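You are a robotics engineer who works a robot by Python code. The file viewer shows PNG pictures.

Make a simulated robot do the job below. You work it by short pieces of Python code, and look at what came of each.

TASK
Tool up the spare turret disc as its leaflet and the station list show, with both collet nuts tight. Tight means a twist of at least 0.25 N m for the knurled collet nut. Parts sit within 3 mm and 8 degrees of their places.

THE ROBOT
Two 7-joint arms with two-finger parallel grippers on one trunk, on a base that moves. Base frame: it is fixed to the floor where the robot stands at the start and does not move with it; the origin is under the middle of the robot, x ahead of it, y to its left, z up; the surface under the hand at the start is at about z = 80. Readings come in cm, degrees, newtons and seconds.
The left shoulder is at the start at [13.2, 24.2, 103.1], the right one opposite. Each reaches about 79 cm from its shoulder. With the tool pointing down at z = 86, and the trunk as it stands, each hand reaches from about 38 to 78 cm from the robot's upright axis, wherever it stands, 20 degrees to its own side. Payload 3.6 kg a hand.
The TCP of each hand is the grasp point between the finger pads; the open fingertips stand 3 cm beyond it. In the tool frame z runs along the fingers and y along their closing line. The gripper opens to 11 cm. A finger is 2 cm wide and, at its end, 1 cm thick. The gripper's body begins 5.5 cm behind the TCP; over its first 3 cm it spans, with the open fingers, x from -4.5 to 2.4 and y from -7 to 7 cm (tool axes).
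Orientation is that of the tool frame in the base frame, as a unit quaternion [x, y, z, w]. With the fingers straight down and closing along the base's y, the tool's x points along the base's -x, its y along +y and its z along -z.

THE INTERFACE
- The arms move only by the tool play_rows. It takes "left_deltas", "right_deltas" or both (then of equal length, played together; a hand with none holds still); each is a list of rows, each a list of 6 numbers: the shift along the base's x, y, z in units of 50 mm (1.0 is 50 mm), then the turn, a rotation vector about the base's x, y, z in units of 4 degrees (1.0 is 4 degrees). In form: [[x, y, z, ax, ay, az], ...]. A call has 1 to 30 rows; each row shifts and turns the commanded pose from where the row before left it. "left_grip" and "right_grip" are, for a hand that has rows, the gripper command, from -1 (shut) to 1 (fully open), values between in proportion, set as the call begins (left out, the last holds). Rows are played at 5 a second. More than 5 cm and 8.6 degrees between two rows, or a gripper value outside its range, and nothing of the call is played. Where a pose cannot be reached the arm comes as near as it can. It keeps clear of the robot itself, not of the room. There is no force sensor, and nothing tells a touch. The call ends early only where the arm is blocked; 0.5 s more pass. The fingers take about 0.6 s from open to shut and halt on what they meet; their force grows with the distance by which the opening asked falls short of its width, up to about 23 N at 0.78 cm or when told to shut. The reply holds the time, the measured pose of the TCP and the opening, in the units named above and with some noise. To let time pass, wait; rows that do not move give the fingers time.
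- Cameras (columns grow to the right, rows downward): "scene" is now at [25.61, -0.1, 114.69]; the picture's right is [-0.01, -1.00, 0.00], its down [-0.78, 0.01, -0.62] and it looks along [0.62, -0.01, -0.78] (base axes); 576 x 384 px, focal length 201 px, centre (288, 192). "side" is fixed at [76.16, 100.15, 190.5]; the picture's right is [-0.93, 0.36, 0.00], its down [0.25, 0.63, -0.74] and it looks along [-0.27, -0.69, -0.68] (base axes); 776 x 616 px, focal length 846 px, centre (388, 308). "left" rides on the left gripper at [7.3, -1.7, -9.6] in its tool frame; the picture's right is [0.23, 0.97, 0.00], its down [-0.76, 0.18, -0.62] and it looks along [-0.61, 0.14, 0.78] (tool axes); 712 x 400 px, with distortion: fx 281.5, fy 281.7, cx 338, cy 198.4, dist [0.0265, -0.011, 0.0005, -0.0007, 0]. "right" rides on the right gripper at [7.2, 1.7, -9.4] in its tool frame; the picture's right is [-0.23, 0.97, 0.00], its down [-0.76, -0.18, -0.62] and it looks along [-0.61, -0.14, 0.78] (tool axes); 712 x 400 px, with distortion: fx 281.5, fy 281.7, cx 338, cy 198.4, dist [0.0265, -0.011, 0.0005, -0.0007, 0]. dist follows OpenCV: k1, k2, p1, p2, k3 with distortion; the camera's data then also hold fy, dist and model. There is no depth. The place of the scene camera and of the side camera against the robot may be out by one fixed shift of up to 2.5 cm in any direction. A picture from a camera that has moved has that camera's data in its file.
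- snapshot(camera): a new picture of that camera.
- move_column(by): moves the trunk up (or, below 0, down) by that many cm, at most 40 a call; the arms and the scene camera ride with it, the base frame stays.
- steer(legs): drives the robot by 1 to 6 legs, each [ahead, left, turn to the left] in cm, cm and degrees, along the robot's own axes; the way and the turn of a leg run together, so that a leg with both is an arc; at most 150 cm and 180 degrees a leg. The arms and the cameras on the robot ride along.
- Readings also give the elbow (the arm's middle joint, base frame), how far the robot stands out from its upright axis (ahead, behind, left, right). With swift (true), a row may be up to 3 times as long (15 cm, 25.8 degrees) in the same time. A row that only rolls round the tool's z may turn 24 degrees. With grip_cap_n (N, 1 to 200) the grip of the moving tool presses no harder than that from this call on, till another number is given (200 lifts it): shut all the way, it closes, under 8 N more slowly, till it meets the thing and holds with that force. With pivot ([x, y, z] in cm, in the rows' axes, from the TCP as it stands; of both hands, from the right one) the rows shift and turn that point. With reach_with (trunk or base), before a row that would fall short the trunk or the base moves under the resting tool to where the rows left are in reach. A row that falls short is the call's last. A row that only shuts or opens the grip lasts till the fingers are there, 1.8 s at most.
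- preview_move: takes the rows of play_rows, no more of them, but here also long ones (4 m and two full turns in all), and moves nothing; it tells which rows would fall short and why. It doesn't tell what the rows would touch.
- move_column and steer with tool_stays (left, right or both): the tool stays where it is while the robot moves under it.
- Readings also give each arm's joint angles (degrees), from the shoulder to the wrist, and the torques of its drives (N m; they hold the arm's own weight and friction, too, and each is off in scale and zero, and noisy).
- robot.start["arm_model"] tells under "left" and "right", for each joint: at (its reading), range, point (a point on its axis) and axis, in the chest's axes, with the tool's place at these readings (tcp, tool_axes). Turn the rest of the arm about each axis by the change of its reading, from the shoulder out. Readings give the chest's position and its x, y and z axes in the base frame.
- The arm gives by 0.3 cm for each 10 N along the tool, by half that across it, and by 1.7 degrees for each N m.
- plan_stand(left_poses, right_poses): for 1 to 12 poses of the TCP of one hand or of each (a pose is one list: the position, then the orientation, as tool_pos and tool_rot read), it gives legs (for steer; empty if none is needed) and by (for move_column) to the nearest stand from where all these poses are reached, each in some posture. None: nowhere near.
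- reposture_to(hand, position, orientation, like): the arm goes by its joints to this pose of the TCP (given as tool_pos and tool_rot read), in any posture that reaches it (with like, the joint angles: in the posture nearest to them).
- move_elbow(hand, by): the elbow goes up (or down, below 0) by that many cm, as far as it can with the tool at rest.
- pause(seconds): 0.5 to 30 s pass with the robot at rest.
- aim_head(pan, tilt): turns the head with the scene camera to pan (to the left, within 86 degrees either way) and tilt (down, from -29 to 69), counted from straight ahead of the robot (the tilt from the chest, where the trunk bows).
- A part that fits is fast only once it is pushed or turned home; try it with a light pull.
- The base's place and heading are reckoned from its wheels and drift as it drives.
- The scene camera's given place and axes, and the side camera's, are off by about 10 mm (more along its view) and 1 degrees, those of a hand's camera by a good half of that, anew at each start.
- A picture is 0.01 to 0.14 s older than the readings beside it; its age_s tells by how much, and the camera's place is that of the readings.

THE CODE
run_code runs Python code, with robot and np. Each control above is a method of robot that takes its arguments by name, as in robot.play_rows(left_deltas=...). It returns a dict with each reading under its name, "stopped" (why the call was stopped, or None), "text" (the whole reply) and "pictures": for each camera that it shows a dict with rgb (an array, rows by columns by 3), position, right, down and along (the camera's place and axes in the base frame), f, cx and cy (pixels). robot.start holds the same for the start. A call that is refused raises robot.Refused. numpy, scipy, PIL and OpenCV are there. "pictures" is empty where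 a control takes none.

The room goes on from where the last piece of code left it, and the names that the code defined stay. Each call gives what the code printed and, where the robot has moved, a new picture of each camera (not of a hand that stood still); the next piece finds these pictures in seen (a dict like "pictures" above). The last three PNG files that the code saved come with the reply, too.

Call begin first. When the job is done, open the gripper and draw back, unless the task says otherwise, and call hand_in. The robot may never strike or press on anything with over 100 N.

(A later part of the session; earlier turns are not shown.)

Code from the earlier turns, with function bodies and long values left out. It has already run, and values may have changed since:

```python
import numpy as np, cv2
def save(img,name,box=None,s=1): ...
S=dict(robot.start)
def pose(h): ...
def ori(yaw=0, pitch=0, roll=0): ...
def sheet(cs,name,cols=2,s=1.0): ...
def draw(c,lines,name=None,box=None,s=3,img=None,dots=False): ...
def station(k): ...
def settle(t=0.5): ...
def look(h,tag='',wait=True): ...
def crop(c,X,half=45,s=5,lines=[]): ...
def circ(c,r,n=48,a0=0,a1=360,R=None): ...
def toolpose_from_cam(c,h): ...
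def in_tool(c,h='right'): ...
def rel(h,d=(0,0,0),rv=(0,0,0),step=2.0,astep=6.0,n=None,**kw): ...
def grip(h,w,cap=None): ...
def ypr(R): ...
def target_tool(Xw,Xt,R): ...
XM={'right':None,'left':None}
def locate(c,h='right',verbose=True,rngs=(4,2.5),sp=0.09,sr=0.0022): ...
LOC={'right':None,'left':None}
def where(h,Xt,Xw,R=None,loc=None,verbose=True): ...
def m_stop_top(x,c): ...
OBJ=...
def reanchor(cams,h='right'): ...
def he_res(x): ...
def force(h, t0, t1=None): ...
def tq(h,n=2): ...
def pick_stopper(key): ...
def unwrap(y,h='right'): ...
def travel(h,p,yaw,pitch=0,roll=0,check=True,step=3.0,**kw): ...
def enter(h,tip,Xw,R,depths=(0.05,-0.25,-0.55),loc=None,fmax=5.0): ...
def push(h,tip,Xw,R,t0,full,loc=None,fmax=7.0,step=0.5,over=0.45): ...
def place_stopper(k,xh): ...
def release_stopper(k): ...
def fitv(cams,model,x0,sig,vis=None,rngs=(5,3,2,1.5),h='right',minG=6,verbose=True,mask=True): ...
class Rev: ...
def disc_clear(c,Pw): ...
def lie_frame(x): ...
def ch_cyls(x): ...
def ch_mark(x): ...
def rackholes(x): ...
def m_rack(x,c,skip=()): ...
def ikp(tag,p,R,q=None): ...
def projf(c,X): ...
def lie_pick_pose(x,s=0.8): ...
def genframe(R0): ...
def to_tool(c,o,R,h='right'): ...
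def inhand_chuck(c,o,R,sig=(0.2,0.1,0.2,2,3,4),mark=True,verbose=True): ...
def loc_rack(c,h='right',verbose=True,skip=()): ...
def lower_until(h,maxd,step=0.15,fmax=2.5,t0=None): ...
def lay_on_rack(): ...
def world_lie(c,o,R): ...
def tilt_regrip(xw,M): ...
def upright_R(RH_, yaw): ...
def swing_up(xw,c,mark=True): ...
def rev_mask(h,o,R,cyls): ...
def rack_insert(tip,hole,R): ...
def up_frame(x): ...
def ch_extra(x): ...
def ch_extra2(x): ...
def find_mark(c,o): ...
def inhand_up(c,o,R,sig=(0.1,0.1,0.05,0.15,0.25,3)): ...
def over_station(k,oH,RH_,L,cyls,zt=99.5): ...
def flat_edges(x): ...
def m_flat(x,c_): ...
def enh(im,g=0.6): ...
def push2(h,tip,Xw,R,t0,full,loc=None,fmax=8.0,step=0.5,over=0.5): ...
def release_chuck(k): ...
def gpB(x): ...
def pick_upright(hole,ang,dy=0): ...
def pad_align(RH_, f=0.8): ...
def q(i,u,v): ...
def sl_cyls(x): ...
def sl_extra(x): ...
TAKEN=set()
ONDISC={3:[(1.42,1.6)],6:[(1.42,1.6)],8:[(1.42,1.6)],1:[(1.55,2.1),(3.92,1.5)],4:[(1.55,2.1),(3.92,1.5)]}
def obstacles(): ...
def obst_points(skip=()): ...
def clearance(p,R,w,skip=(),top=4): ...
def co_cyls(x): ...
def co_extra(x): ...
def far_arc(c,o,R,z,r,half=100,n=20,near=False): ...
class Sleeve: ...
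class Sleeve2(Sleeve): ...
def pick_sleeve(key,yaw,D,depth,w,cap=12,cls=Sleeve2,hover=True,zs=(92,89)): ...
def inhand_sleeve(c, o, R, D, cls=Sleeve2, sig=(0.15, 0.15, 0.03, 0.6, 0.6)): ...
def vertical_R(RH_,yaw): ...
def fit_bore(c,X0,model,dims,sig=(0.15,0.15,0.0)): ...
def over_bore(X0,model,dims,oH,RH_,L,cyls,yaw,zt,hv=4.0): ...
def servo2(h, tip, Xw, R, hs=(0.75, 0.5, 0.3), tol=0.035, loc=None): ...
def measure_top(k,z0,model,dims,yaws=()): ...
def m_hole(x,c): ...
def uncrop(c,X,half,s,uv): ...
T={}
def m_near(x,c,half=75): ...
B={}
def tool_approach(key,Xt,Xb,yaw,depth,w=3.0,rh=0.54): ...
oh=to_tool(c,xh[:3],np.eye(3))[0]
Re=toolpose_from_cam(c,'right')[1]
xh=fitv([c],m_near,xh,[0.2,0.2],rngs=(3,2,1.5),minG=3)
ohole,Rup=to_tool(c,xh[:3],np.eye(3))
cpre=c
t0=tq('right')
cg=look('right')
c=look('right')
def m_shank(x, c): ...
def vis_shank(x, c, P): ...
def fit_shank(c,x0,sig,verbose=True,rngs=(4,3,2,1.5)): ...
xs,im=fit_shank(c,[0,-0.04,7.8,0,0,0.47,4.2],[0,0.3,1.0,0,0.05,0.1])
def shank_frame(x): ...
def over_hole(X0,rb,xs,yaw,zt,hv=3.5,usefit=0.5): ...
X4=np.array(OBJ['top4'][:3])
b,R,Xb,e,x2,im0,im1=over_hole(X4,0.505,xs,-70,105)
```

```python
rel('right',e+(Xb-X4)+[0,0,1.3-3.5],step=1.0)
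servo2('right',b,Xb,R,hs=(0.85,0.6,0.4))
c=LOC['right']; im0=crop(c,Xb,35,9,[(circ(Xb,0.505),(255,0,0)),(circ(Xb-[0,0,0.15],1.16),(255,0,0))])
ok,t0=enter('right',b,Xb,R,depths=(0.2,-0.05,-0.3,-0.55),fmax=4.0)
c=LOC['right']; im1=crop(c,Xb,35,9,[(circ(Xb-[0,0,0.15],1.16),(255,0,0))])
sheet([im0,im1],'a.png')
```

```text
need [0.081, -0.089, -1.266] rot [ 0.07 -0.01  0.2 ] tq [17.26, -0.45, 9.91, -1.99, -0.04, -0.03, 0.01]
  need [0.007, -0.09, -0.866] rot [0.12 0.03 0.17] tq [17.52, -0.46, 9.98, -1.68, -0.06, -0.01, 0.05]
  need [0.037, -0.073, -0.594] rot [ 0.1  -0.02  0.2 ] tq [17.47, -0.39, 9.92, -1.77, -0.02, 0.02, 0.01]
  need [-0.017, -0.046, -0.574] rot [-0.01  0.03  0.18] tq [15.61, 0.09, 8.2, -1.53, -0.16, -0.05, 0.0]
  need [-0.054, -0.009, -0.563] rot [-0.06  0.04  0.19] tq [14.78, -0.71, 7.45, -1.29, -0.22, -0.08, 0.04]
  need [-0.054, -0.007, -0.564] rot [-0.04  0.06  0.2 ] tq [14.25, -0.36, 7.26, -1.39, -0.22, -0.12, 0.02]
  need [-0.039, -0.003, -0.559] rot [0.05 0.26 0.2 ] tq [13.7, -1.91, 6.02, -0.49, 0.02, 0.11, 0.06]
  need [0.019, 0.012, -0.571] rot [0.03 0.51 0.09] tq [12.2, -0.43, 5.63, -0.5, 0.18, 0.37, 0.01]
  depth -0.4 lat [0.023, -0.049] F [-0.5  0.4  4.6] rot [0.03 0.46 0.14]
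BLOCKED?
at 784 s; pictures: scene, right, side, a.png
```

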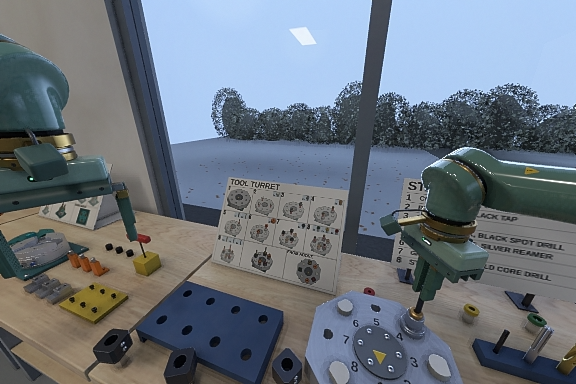

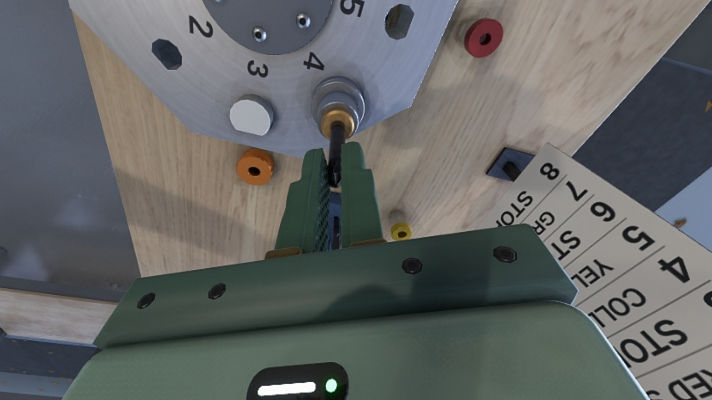

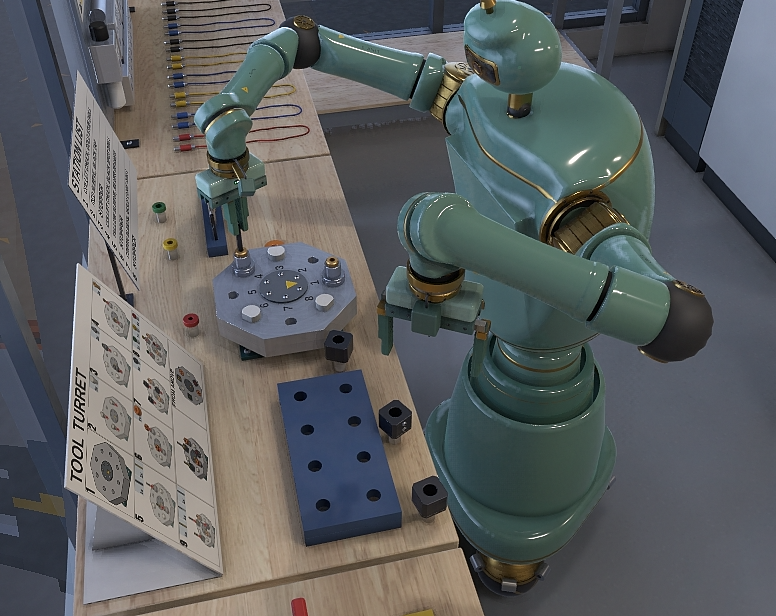

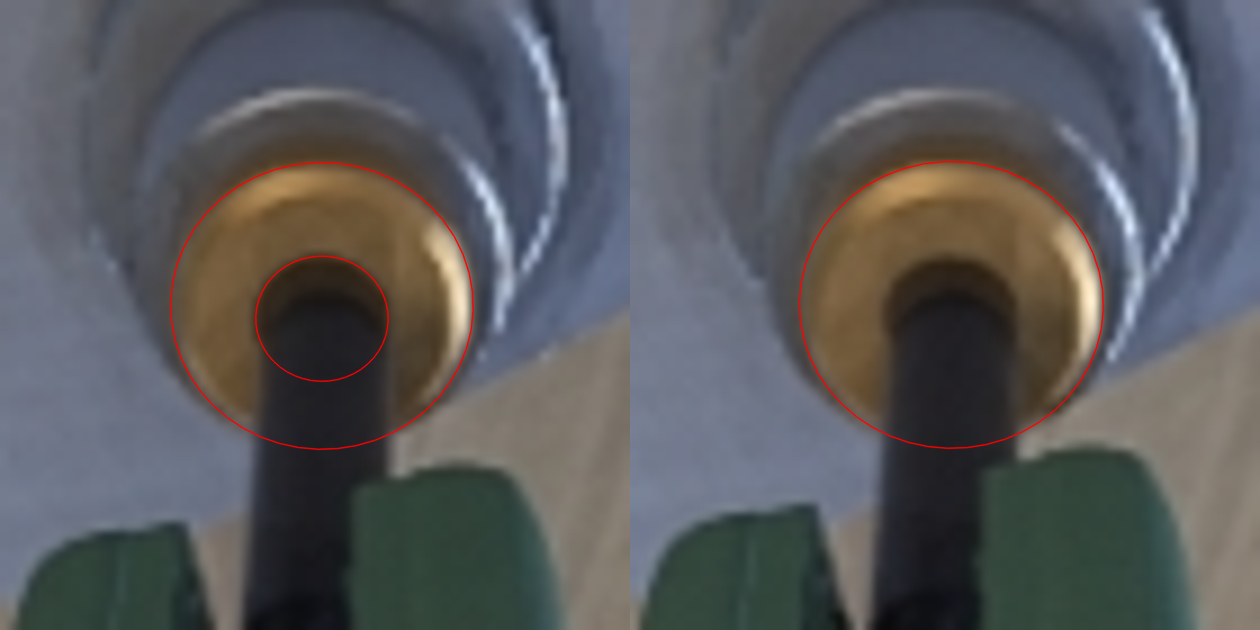

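```python
c=LOC['right']; pe,Re=toolpose_from_cam(c,'right'); zc=Re.inv().apply(Xb-pe)[2]; print('contact z in tool',zc)
xq,im0=fit_shank(c,np.r_[-0.15,xs[1],zc-0.12,0,0,0.466,4.2],[0.3,0.2,0,0,0.02],rngs=(2,1.5))
rel('right',[0,0,1.2],step=0.4); c=look('right'); print(S['right_joint torques'],S['right_width'])
rel('right',[0,0,2.5],step=1); c=look('right')
xs2,im1=fit_shank(c,np.r_[-0.15,xs[1],zc-0.12,0,0,0.466,4.2],[0.3,0.2,0,0,0.02],rngs=(3,2,1.5))
sheet([im0,im1],'a.png')
```

```text
contact z in tool 7.555649086534285
fit [0.026, 0.057, 7.436, 0.0, 0.002, 0.466, 4.2] n [34] mad 0.09
[16.93, -1.31, 9.78, -1.37, -0.04, -0.03, 0.06] 0.88
fit [-0.26, -0.024, 7.436, 0.0, 0.007, 0.466, 4.2] n [32] mad 0.044
at 786 s; pictures: scene, right, side, a.png
```

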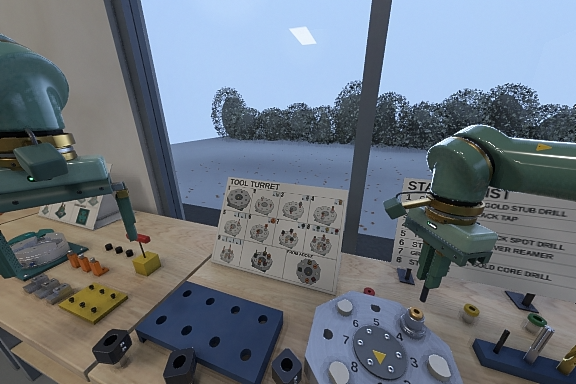

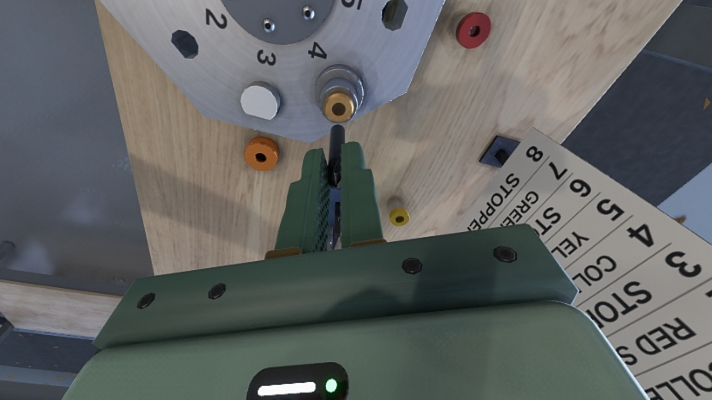

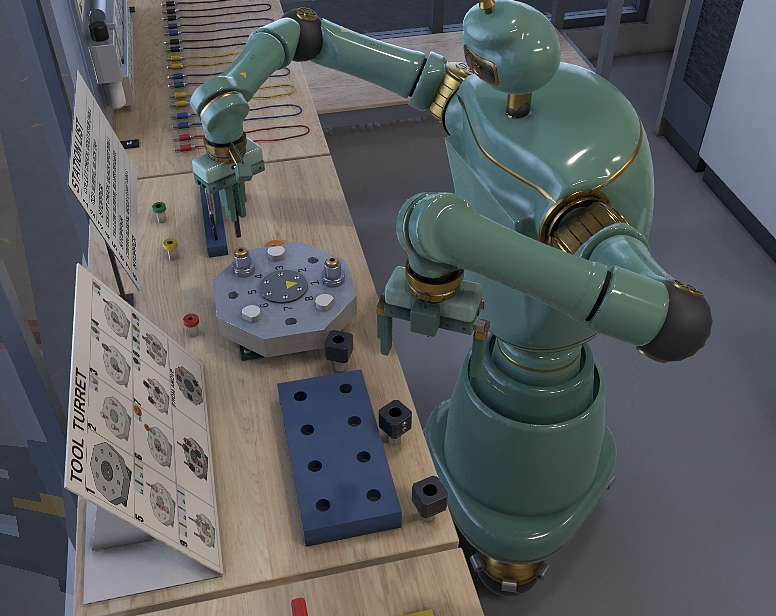

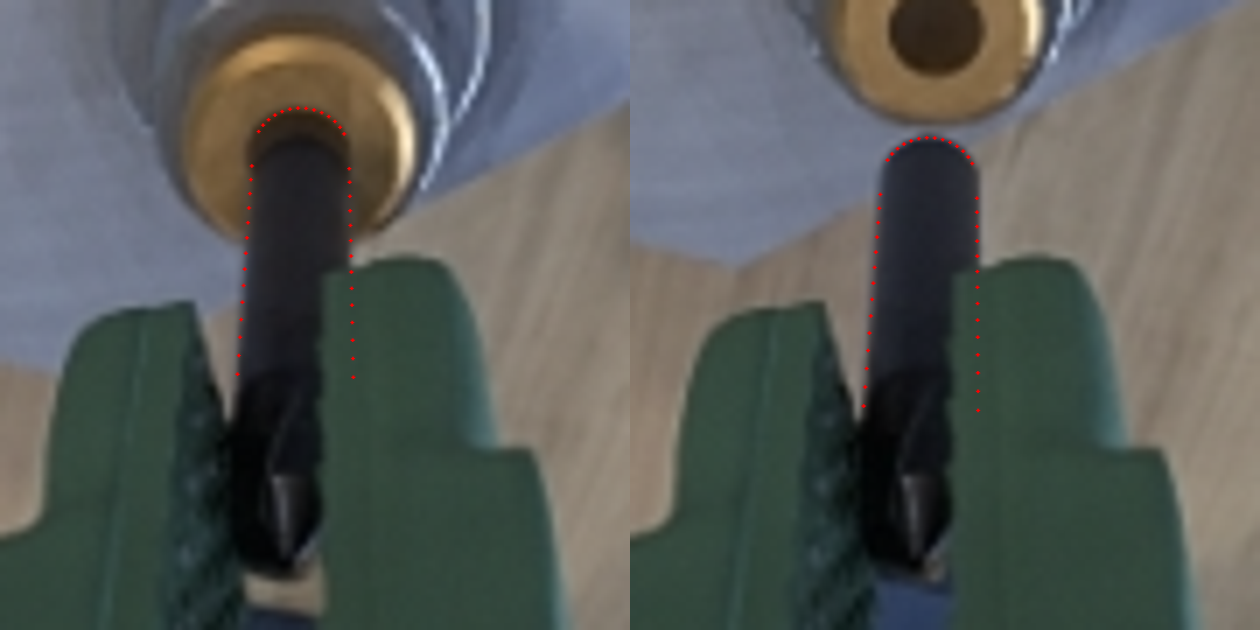

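```python
def sink(h,tip,Xw,R,hs,fmax=3.5,loc=None,t0=None,gain=0.75):
    # go down through the heights hs (tip over Xw), correcting sideways, stop at a touch
    e,rv=where(h,tip,Xw,R,loc,verbose=False); t0=tq(h,2) if t0 is None else t0
    for hh in hs:
        g=gain if hh>-0.2 else 0.3
        rel(h,[e[0]*g,e[1]*g,e[2]+hh],step=0.2); e,rv=where(h,tip,Xw,R,loc,verbose=False); F=force(h,t0,tq(h,2))
        print('  h',round(-e[2],2),'lat',np.round(e[:2],3).tolist(),'F',np.round(F,1),'rot',rv)
        if F[2]>fmax or (-e[2]-hh>0.17): print('TOUCH'); return False,t0,e
    return True,t0,e
xs=xs2.copy(); xs[3]=-0.012; xs[4]=0.002
b,RH_=shank_frame(xs); R=vertical_R(RH_,-70); b=b+[0,0,0.12]
XM['right']=rev_mask('right',b,RH_,[(0,b[2],xs[5]+0.05)])
e,rv=where('right',b,Xb+[0,0,2.2],R); rel('right',e-np.cross(np.radians(rv),R.apply(b)),rv,step=0.7)
e,rv=where('right',b,Xb+[0,0,1.3],R); rel('right',e,step=0.5)
ok,t0,e=sink('right',b,Xb,R,(0.9,0.65,0.45,0.3,0.15,0.0,-0.2,-0.45))
c=LOC['right']; save(crop(c,Xb,35,9,[(circ(Xb-[0,0,0.15],1.16),(255,0,0))]),'a.png')
```

```text
need [0.007, 0.351, -0.68] rot [0.68 0.36 0.17] tq [17.15, -0.66, 9.63, -1.54, -0.04, -0.03, 0.03]
  need [-0.026, -0.161, -0.814] rot [ 0.24  0.23 -0.29] tq [17.46, 0.19, 9.72, -1.89, -0.01, 0.0, 0.0]
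  h 0.92 lat [-0.046, 0.104] F [ 2.4  2.  -0.8] rot [ 0.2   0.21 -0.3 ]
  h 0.73 lat [0.062, 0.011] F [ 3.8  2.6 -1.6] rot [ 0.2   0.23 -0.29]
  h 0.57 lat [0.029, 0.011] F [ 1.1  0.9 -0.5] rot [ 0.18  0.19 -0.27]
  h 0.16 lat [0.112, 0.016] F [ 2.4  1.5 -1. ] rot [ 0.21  0.2  -0.3 ]
  h 0.1 lat [0.027, 0.103] F [ 1.6  1.4 -0.8] rot [ 0.25  0.2  -0.28]
  h -0.01 lat [-0.036, -0.053] F [ 2.7  1.8 -0.9] rot [ 0.19  0.2  -0.27]
  h -0.17 lat [-0.022, -0.044] F [ 3.3  2.3 -1.9] rot [ 0.18  0.21 -0.3 ]
  h -0.48 lat [-0.033, 0.051] F [ 3.4  3.4 -1.1] rot [ 0.24  0.23 -0.29]
at 803 s; pictures: scene, right, side, a.png
```

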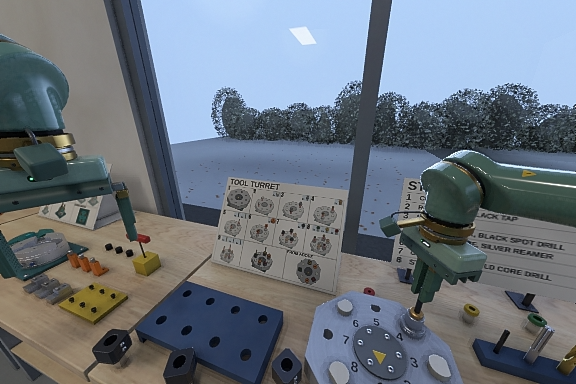

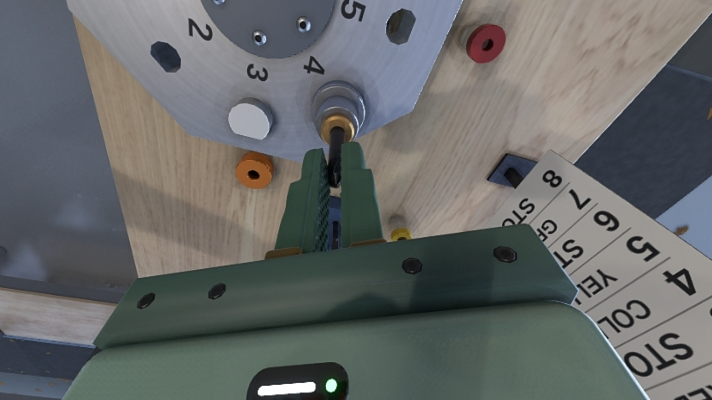

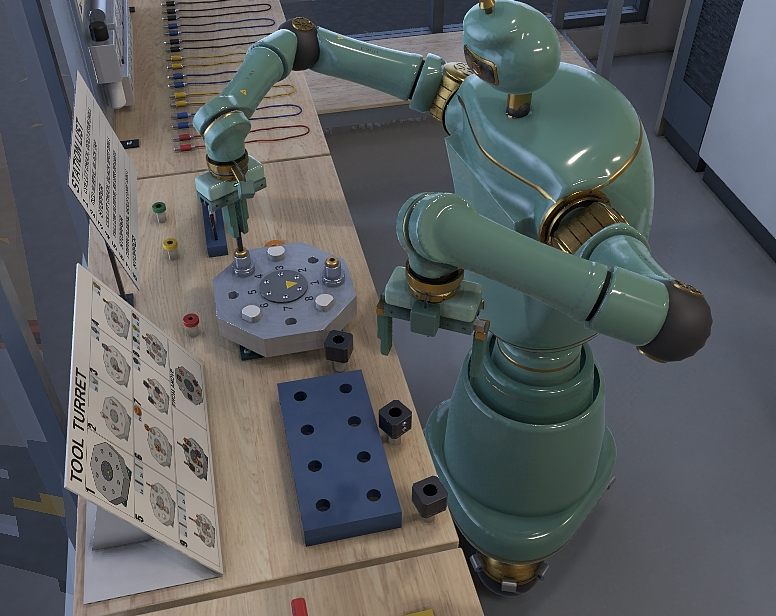

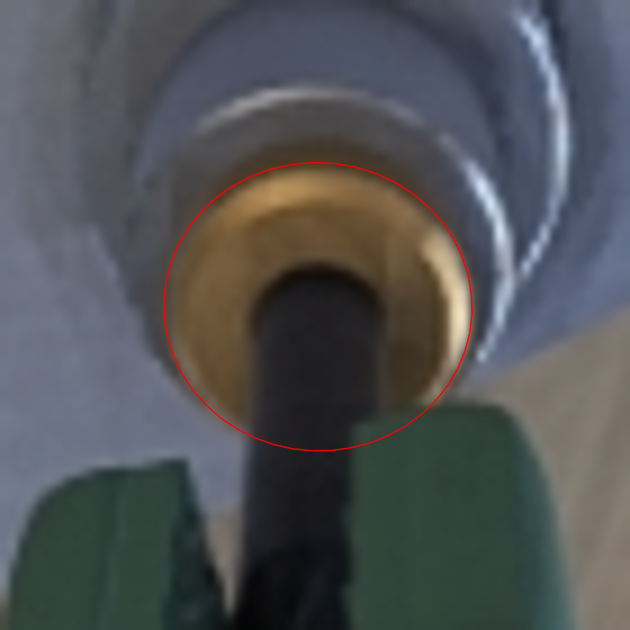

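```python
t0=tq('right',3)
d,cmd=push2('right',b,Xb,R,t0,4.0,fmax=4.5,step=0.35,over=0.3)
c=LOC['right']; save(crop(c,Xb,45,7,[(circ(Xb-[0,0,0.15],1.16),(255,0,0))]),'a.png')
```

```text
cmd 0.83 depth 0.79 lat [-0.009, 0.06] F [ 1.1  0.1 -0.5] rot [ 0.22  0.24 -0.3 ]
  cmd 1.18 depth 1.12 lat [-0.066, 0.007] F [-1.6 -2.3  0.2] rot [ 0.18  0.05 -0.27]
  cmd 1.53 depth 1.42 lat [0.002, 0.011] F [ 1.4  0.  -0.6] rot [ 0.24  0.23 -0.28]
  cmd 1.88 depth 1.72 lat [-0.016, -0.037] F [ 0.4 -1.3 -0. ] rot [ 0.25  0.16 -0.27]
  cmd 2.23 depth 2.02 lat [0.032, -0.029] F [ 1.8  0.2 -0.4] rot [ 0.2   0.25 -0.27]
  cmd 2.58 depth 2.32 lat [0.013, 0.065] F [ 1.3 -0.1 -0.5] rot [ 0.18  0.22 -0.28]
  cmd 2.93 depth 2.8 lat [-0.059, 0.025] F [ 0.2 -0.2 -0.9] rot [ 0.25  0.08 -0.28]
  cmd 3.28 depth 3.09 lat [-0.05, 0.063] F [-0.4 -1.  -0.5] rot [ 0.2   0.12 -0.25]
  cmd 3.63 depth 3.39 lat [-0.026, 0.066] F [ 1.5  0.3 -0.8] rot [ 0.22  0.2  -0.28]
  cmd 3.9 depth 3.68 lat [0.018, 0.067] F [ 1.2 -0.8 -0.5] rot [ 0.2   0.24 -0.28]
  cmd 4.05 depth 3.77 lat [-0.01, 0.009] F [ 3.2  0.7 -0.8] rot [ 0.23  0.22 -0.29]
  cmd 4.2 depth 3.78 lat [-0.044, 0.003] F [ 0.4 -0.5  3.7] rot [ 0.2   0.19 -0.26]
  cmd 4.35 depth 3.77 lat [-0.041, -0.004] F [1.7 0.2 5.5] rot [ 0.3   0.43 -0.28]
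at 827 s; pictures: scene, right, side, a.png
```

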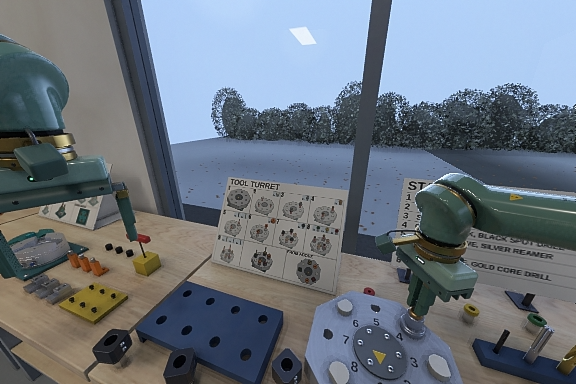

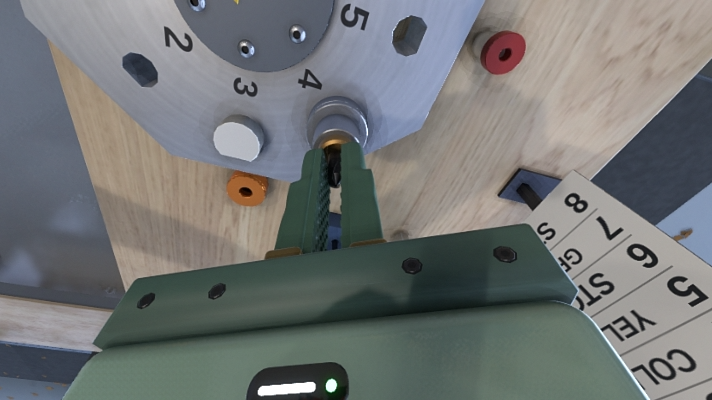

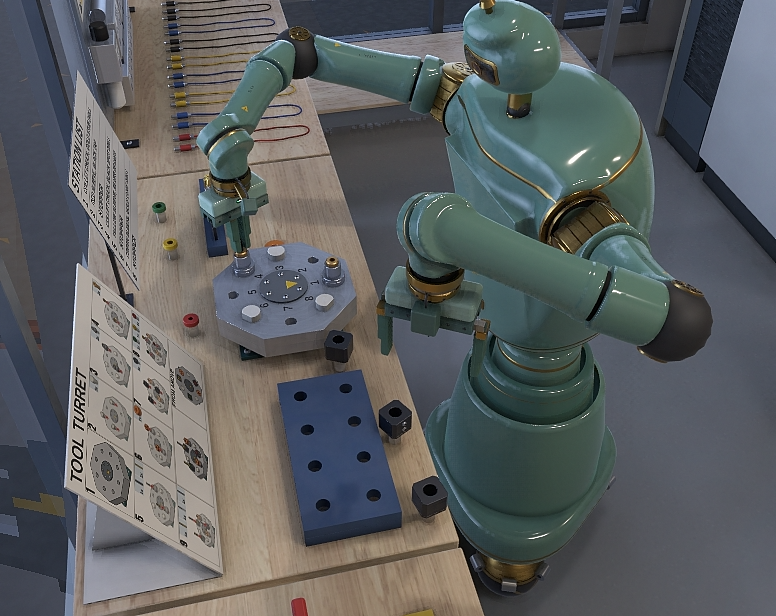

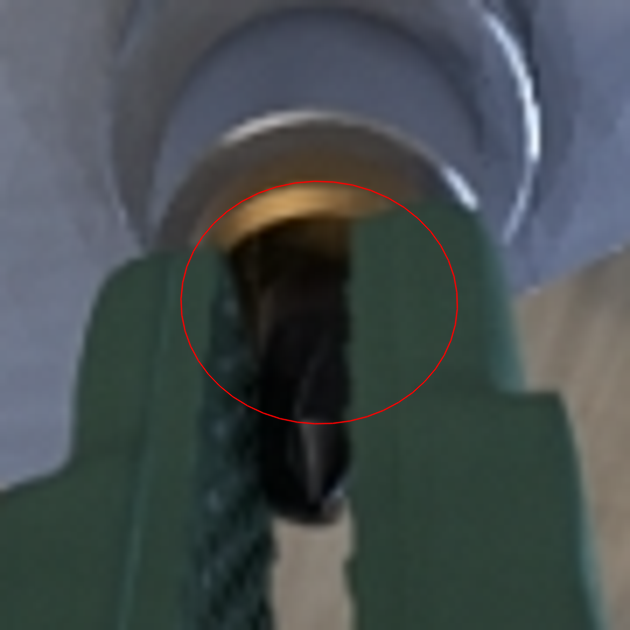

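```python
rel('right',[0,0,0.35]); grip('right',3.5); XM['right']=None
rel('right',[0,0,4.0],step=1.0); c=locate(look('right'),verbose=False)
im0=crop(c,Xb+[0,0,1.5],45,7,[([Xb+[0,0,3.2]],(0,255,0))])
ONDISC[4]=[(1.55,2.1),(3.92,1.5),(4.8,1.16),(8.1,0.5)]
rel('right',[0,0,104-pose('right')[0][2]])
travel('right',[54,-45,104],-170)
T['stub'][2]-=0.3; B['stub'][2]-=0.33
c,xh,top,im=tool_approach('stub_t',T['stub'],B['stub'],-278,2.2)
sheet([im0,im],'a.png')
```

```text
right t 834.2 pos [ 54.37 -45.2  103.95] ypr [-170.    -0.    -0.1] w 3.49 J [131.9, 58.1, -108.8, 84.1, -117.0, 120.4, -26.3] stop None
[(3.21, 'toolrack', 'tip+'), (3.58, 'nut2', 'tip+'), (3.6, 'core_t', 'fing+'), (5.6, 'ream_t', 'body')]
right t 837.7 pos [ 56.2  -54.12 100.03] ypr [81.8  0.1  0.3] w 2.97 J [119.3, 60.3, -98.6, 68.1, -126.3, 121.7, 64.2] stop None
fine [ 56.24 -54.06  92.96] [81.98 -0.2  -0.21] err [ 0.03 -0.02 -0.16] [0.23 0.18 0.02]
fit [56.184, -53.985, 82.483, 0.54] n [16] mad 0.07
hole in tool [ 0.07 -0.1   6.26] tip in tool [ 0.03 -0.07  0.75]
at 844 s; pictures: scene, right, side, a.png
```

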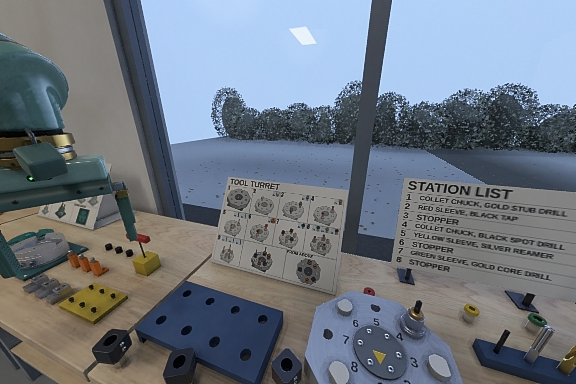

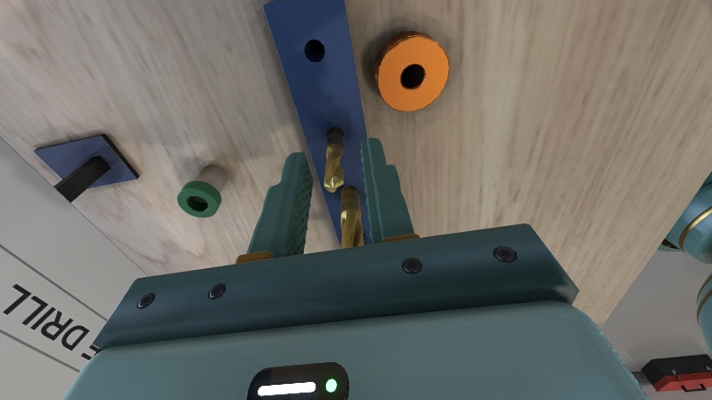

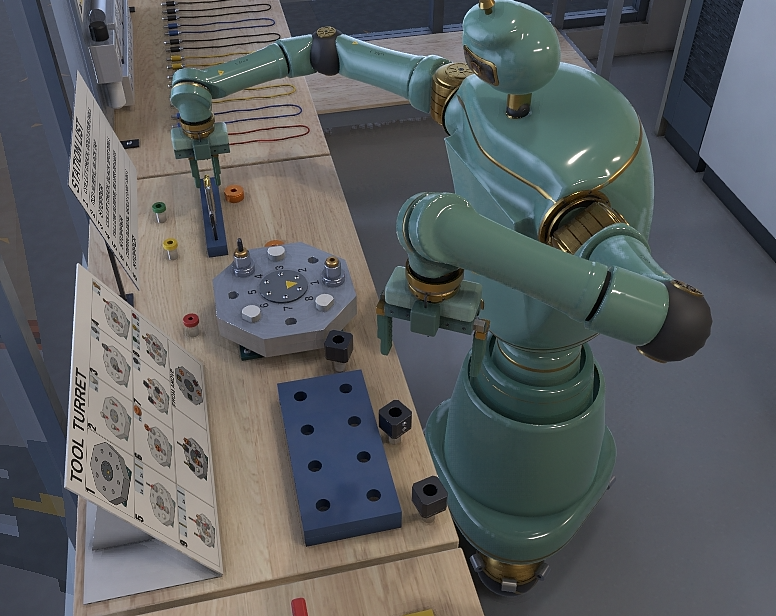

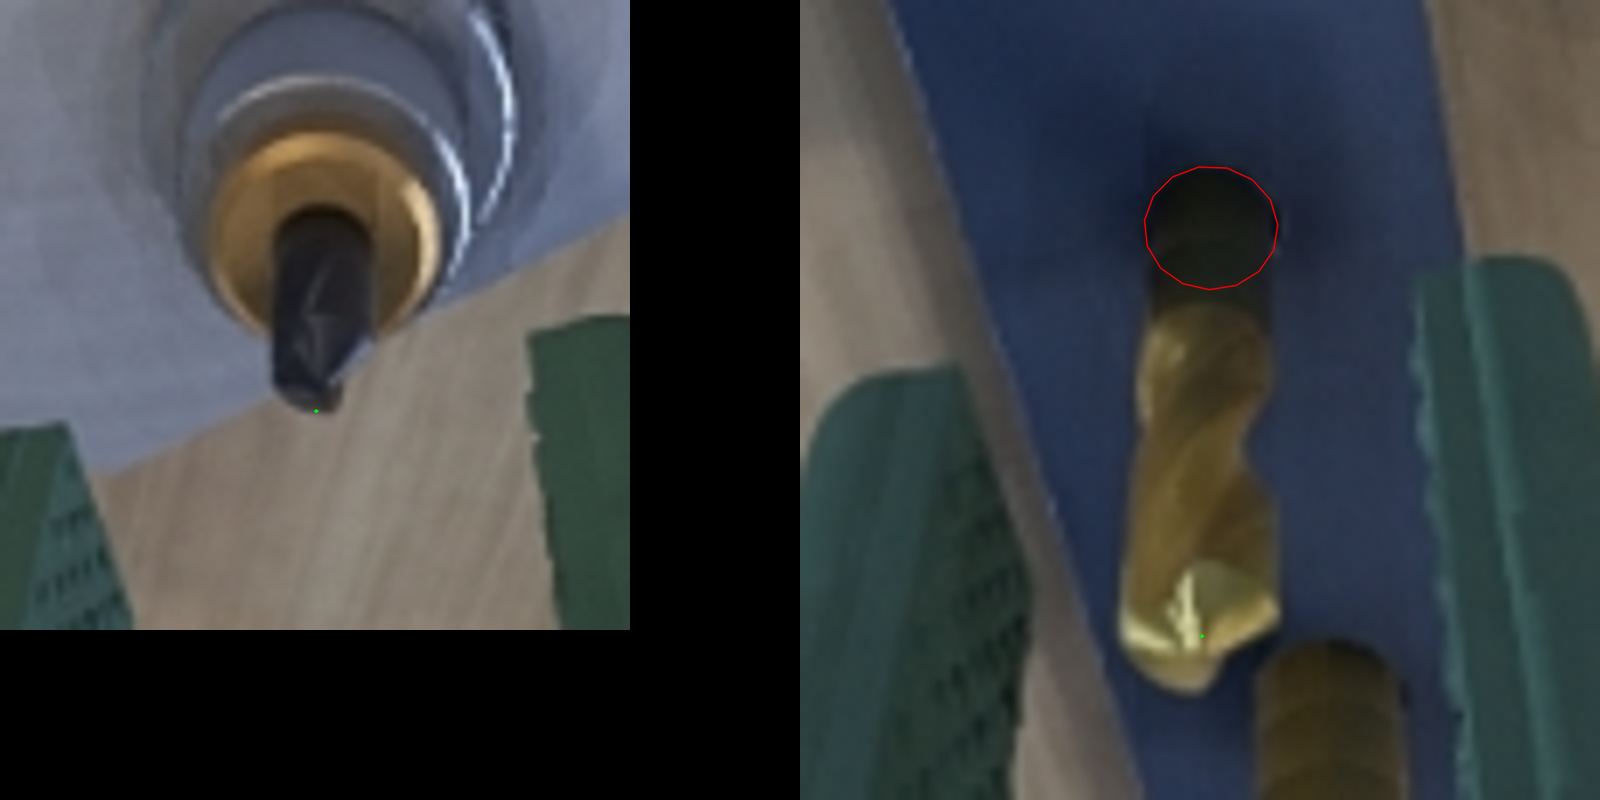

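```python
def tool_take(key,c,xh,r0,hole_depth=2.19,cap=15,zt=102):
    oh=to_tool(c,xh[:3],np.eye(3))[0]; Re=toolpose_from_cam(c,'right')[1]
    if abs(oh[1])>0.05 or abs(oh[0])>0.15: rel('right',Re.apply([oh[0]*0.8,oh[1]*1.0,0])+[0,0,-0.1])
    c=look('right'); xh=fitv([c],m_near,xh,[0.2,0.2],rngs=(3,2,1.5),minG=3,verbose=False); ohole,Rup=to_tool(c,xh[:3],np.eye(3)); print('hole in tool',ohole,Rup[:,2])
    cpre=c; print('w',grip('right',0,cap=cap)); cg=look('right')
    print('after grip',to_tool(cg,fitv([cg],m_near,xh,[0.2,0.2],rngs=(2,1.5),minG=3,verbose=False)[:3],np.eye(3))[0])
    rel('right',[0,0,3.3],step=0.4)
    rel('right',[0,0,zt-pose('right')[0][2]],step=1.5); TAKEN.add(key); TAKEN.add(key[:-1]+'b')
    return ohole,Rup,cpre,cg
ohole,Rup,cpre,cg=tool_take('stub_t',c,xh,0.466,zt=105.5)
travel('right',[49,-45,105.5],-200)
c=look('right')
xs,im=fit_shank(c,[ohole[0],0,ohole[2]+2.19-0.12,0,0,0.466,4.0],[0.4,0.3,0,0,0.03,0.1])
sheet([crop(in_tool(k),[0,0,4],45,7,[]) for k in (cpre,cg)]+[im],'a.png',3)
```

```text
hole in tool [-0.05  0.01  6.34] [-0.  0. -1.]
w 0.91
after grip [-0.02  0.05  6.32]
right t 854.5 pos [ 49.04 -45.01 105.33] ypr [159.8  -0.2  -0. ] w 0.9 J [135.4, 66.2, -105.7, 97.3, -121.3, 127.7, 5.8] stop None
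fit [-0.043, -0.043, 8.409, 0.0, -0.002, 0.485, 4.0] n [37] mad 0.008
at 855 s; pictures: scene, right, side, a.png
```

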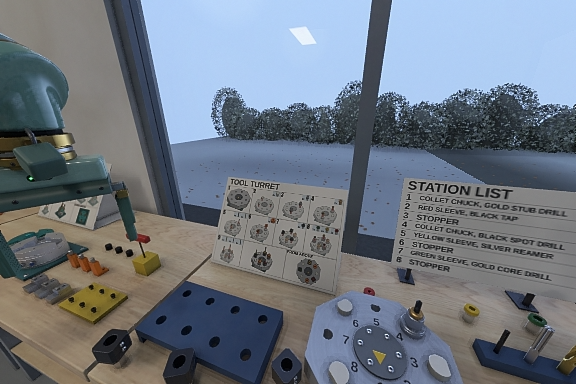

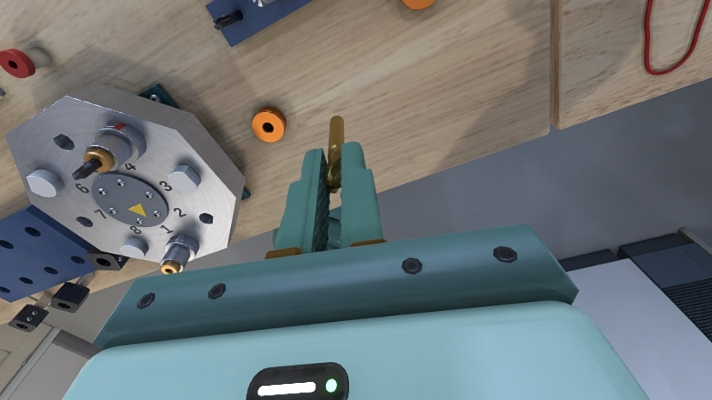

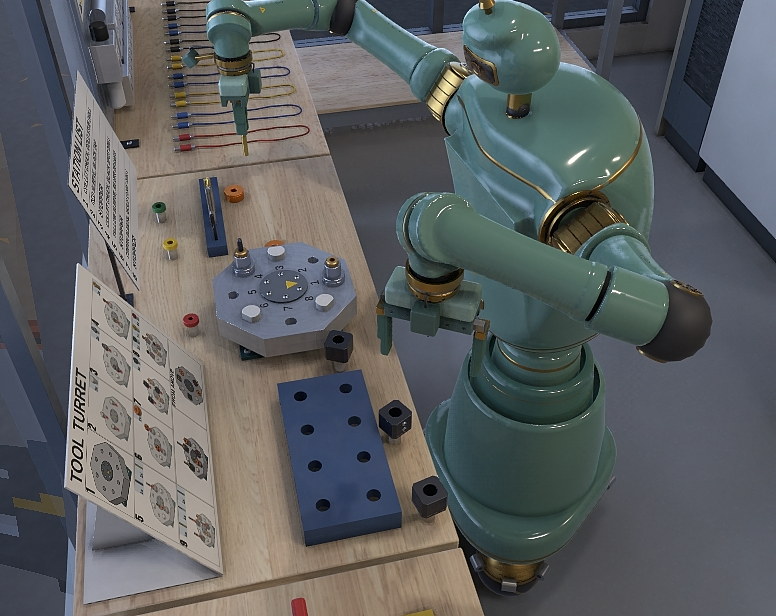

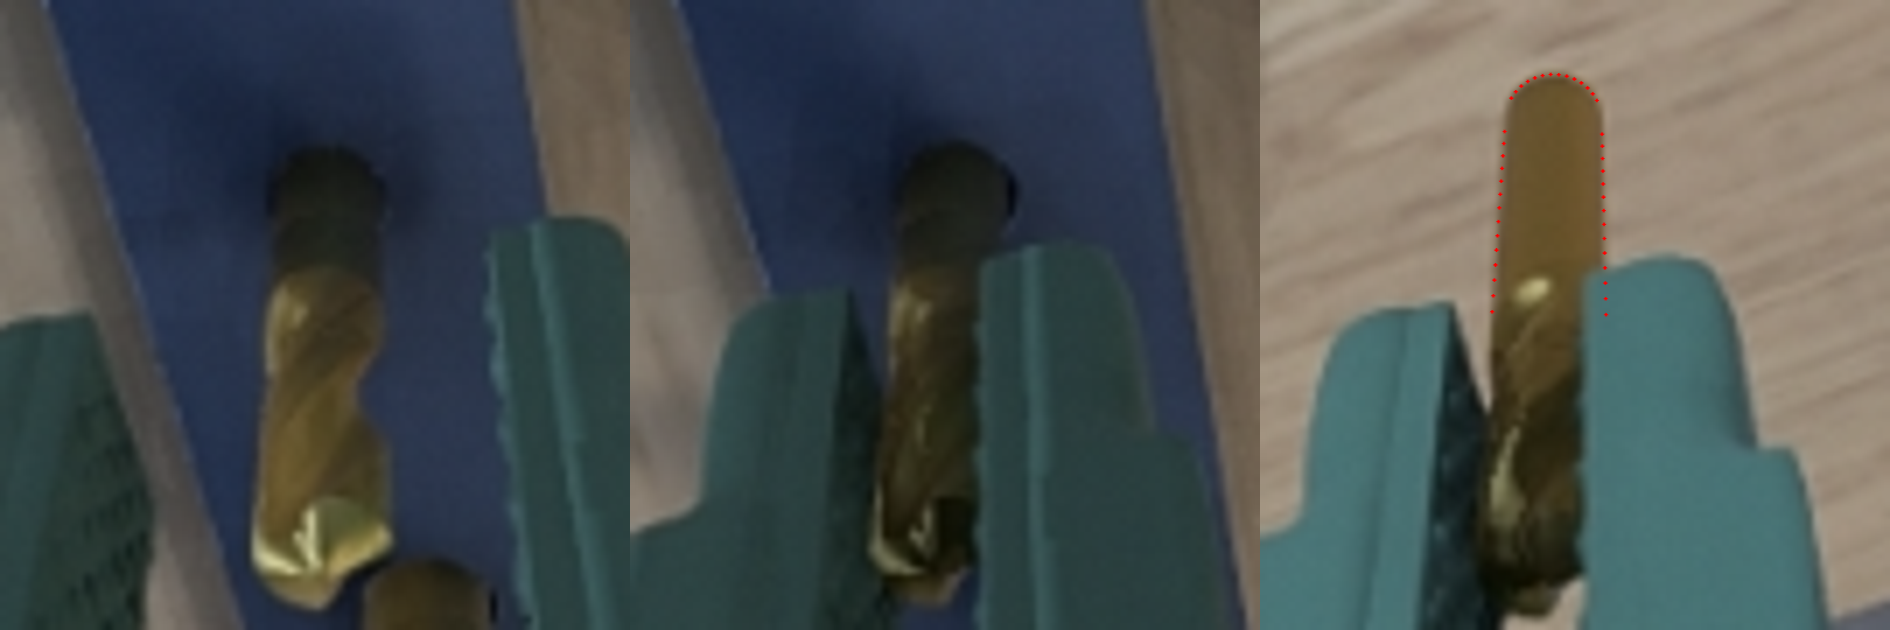

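```python
X1=np.array(OBJ['top1'][:3]); xs[5]=0.475
b,R,Xb,e,x2,im0,im1=over_hole(X1,0.505,xs,-180,105.5)
b=b+[0,0,0.12]
e,rv=where('right',b,Xb+[0,0,1.4],R); rel('right',e*[0.9,0.9,1],step=0.5)
ok,t0,e=sink('right',b,Xb,R,(1.0,0.7,0.45,0.3,0.15,0.0,-0.2,-0.45))
c=LOC['right']; sheet([im0,im1,crop(c,Xb,35,9,[(circ(Xb-[0,0,0.15],1.16),(255,0,0))])],'a.png',3)
```

```text
right t 858.7 pos [ 41.54 -13.22 105.69] ypr [-179.7   -0.2    0.1] w 0.9 J [126.3, 28.0, -88.0, 112.3, -104.8, 115.2, 47.3] stop None
  need [-0.063, 0.128, -1.49] rot [-0.17  0.17 -0.28] tq [13.76, 1.03, 9.41, -2.17, -0.04, 0.0, -0.02]
  need [0.138, 0.004, -0.037] rot [-0.1  -0.35  0.17] tq [14.14, 0.39, 9.34, -1.73, -0.05, -0.05, 0.0]
fit [41.58, -13.092, 92.225, 0.505] n [48] mad 0.119
bore offset [0.   0.01 0.  ]
fit [-0.046, -0.048, 8.409, 0.0, 0.005, 0.475, 4.0] n [34] mad 0.122
  need [0.134, 0.015, -2.021] rot [-0.09 -0.37  0.16] tq [14.08, 0.64, 9.6, -1.74, -0.07, -0.02, 0.02]
  h 0.88 lat [-0.031, 0.012] F [ 0.7  0.  -0.1] rot [-0.16 -0.39  0.21]
  h 0.71 lat [0.004, 0.02] F [ 0.7 -0.8 -0.5] rot [-0.13 -0.39  0.2 ]
  h 0.48 lat [0.08, 0.025] F [ 0.1 -1.7  0.7] rot [-0.15 -0.39  0.24]
  h 0.23 lat [-0.008, 0.003] F [ 0.6 -0.7 -0.1] rot [-0.16 -0.43  0.23]
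  h 0.17 lat [0.035, 0.019] F [ 0.7 -0.8  0.1] rot [-0.18 -0.38  0.22]
  h -0.07 lat [0.045, -0.101] F [1.3 0.6 0. ] rot [-0.2  -0.4   0.21]
  h -0.16 lat [0.021, -0.081] F [ 0.6 -3.4  1. ] rot [-0.11 -0.38  0.24]
  h -0.45 lat [-0.013, 0.004] F [ 0.9 -0.5  0. ] rot [-0.15 -0.36  0.21]
at 876 s; pictures: scene, right, side, a.png
```

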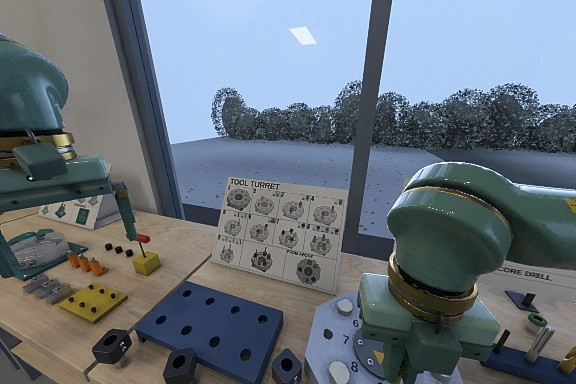

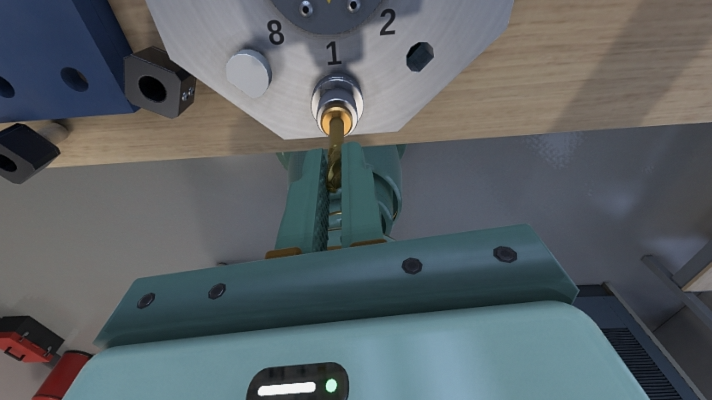

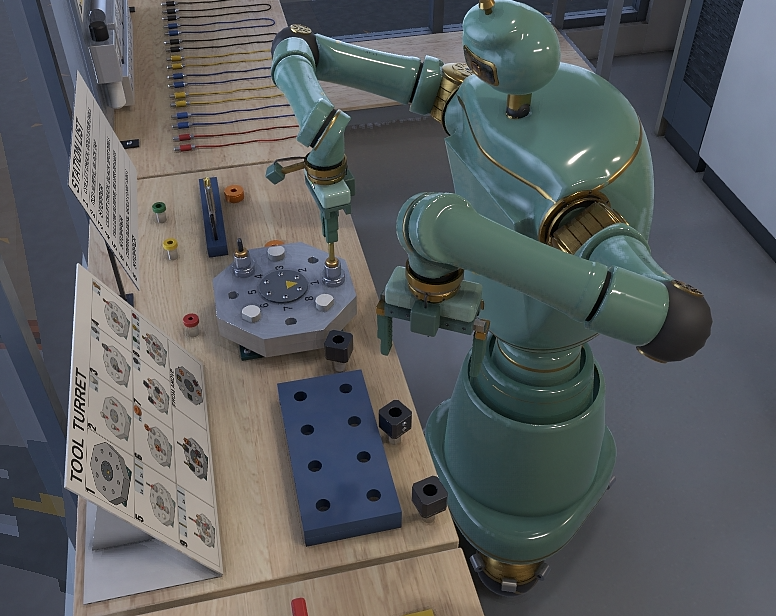

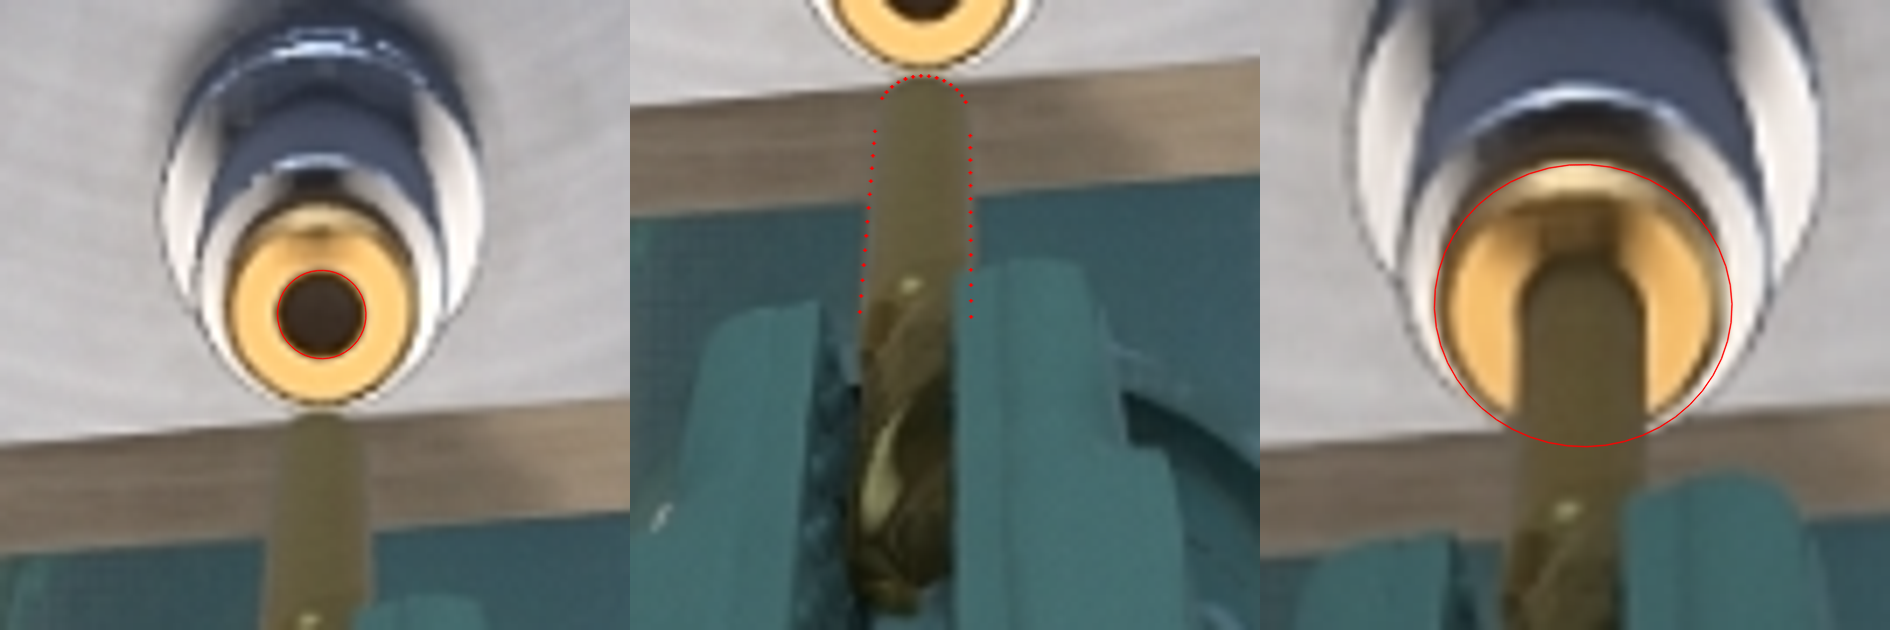

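```python
t0=tq('right',3)
d,cmd=push2('right',b,Xb,R,t0,3.85,fmax=4.5,step=0.5,over=0.6)
c=LOC['right']; save(crop(c,Xb,45,7,[(circ(Xb-[0,0,0.15],1.16),(255,0,0))]),'a.png')
```

```text
cmd 0.95 depth 0.94 lat [-0.035, -0.071] F [ 0.1 -0.5 -1. ] rot [ 0.01 -0.45  0.18]
  cmd 1.45 depth 1.43 lat [-0.027, -0.019] F [ 0.  -0.3 -0.1] rot [-0.18 -0.34  0.21]
  cmd 1.95 depth 2.01 lat [-0.02, -0.019] F [ 0.8  1.4 -1.5] rot [-0.11 -0.35  0.2 ]
  cmd 2.45 depth 2.46 lat [0.003, -0.019] F [ 0.8  1.3 -1. ] rot [-0.15 -0.37  0.21]
  cmd 2.95 depth 2.95 lat [0.033, -0.021] F [ 0.8  1.3 -1.5] rot [-0.15 -0.38  0.18]
  cmd 3.45 depth 3.34 lat [-0.045, -0.019] F [ 1.4  1.3 -2. ] rot [-0.16 -0.34  0.22]
  cmd 3.75 depth 3.65 lat [-0.049, -0.021] F [ 0.1 -0.2 -0.9] rot [-0.1  -0.43  0.23]
  cmd 3.9 depth 3.84 lat [-0.031, -0.031] F [ 1.9  2.5 -0.3] rot [-0.17 -0.35  0.2 ]
  cmd 4.05 depth 3.86 lat [-0.041, -0.061] F [ 0.3 -3.8  5.3] rot [-0.02 -0.28  0.27]
at 893 s; pictures: scene, right, side, a.png
```

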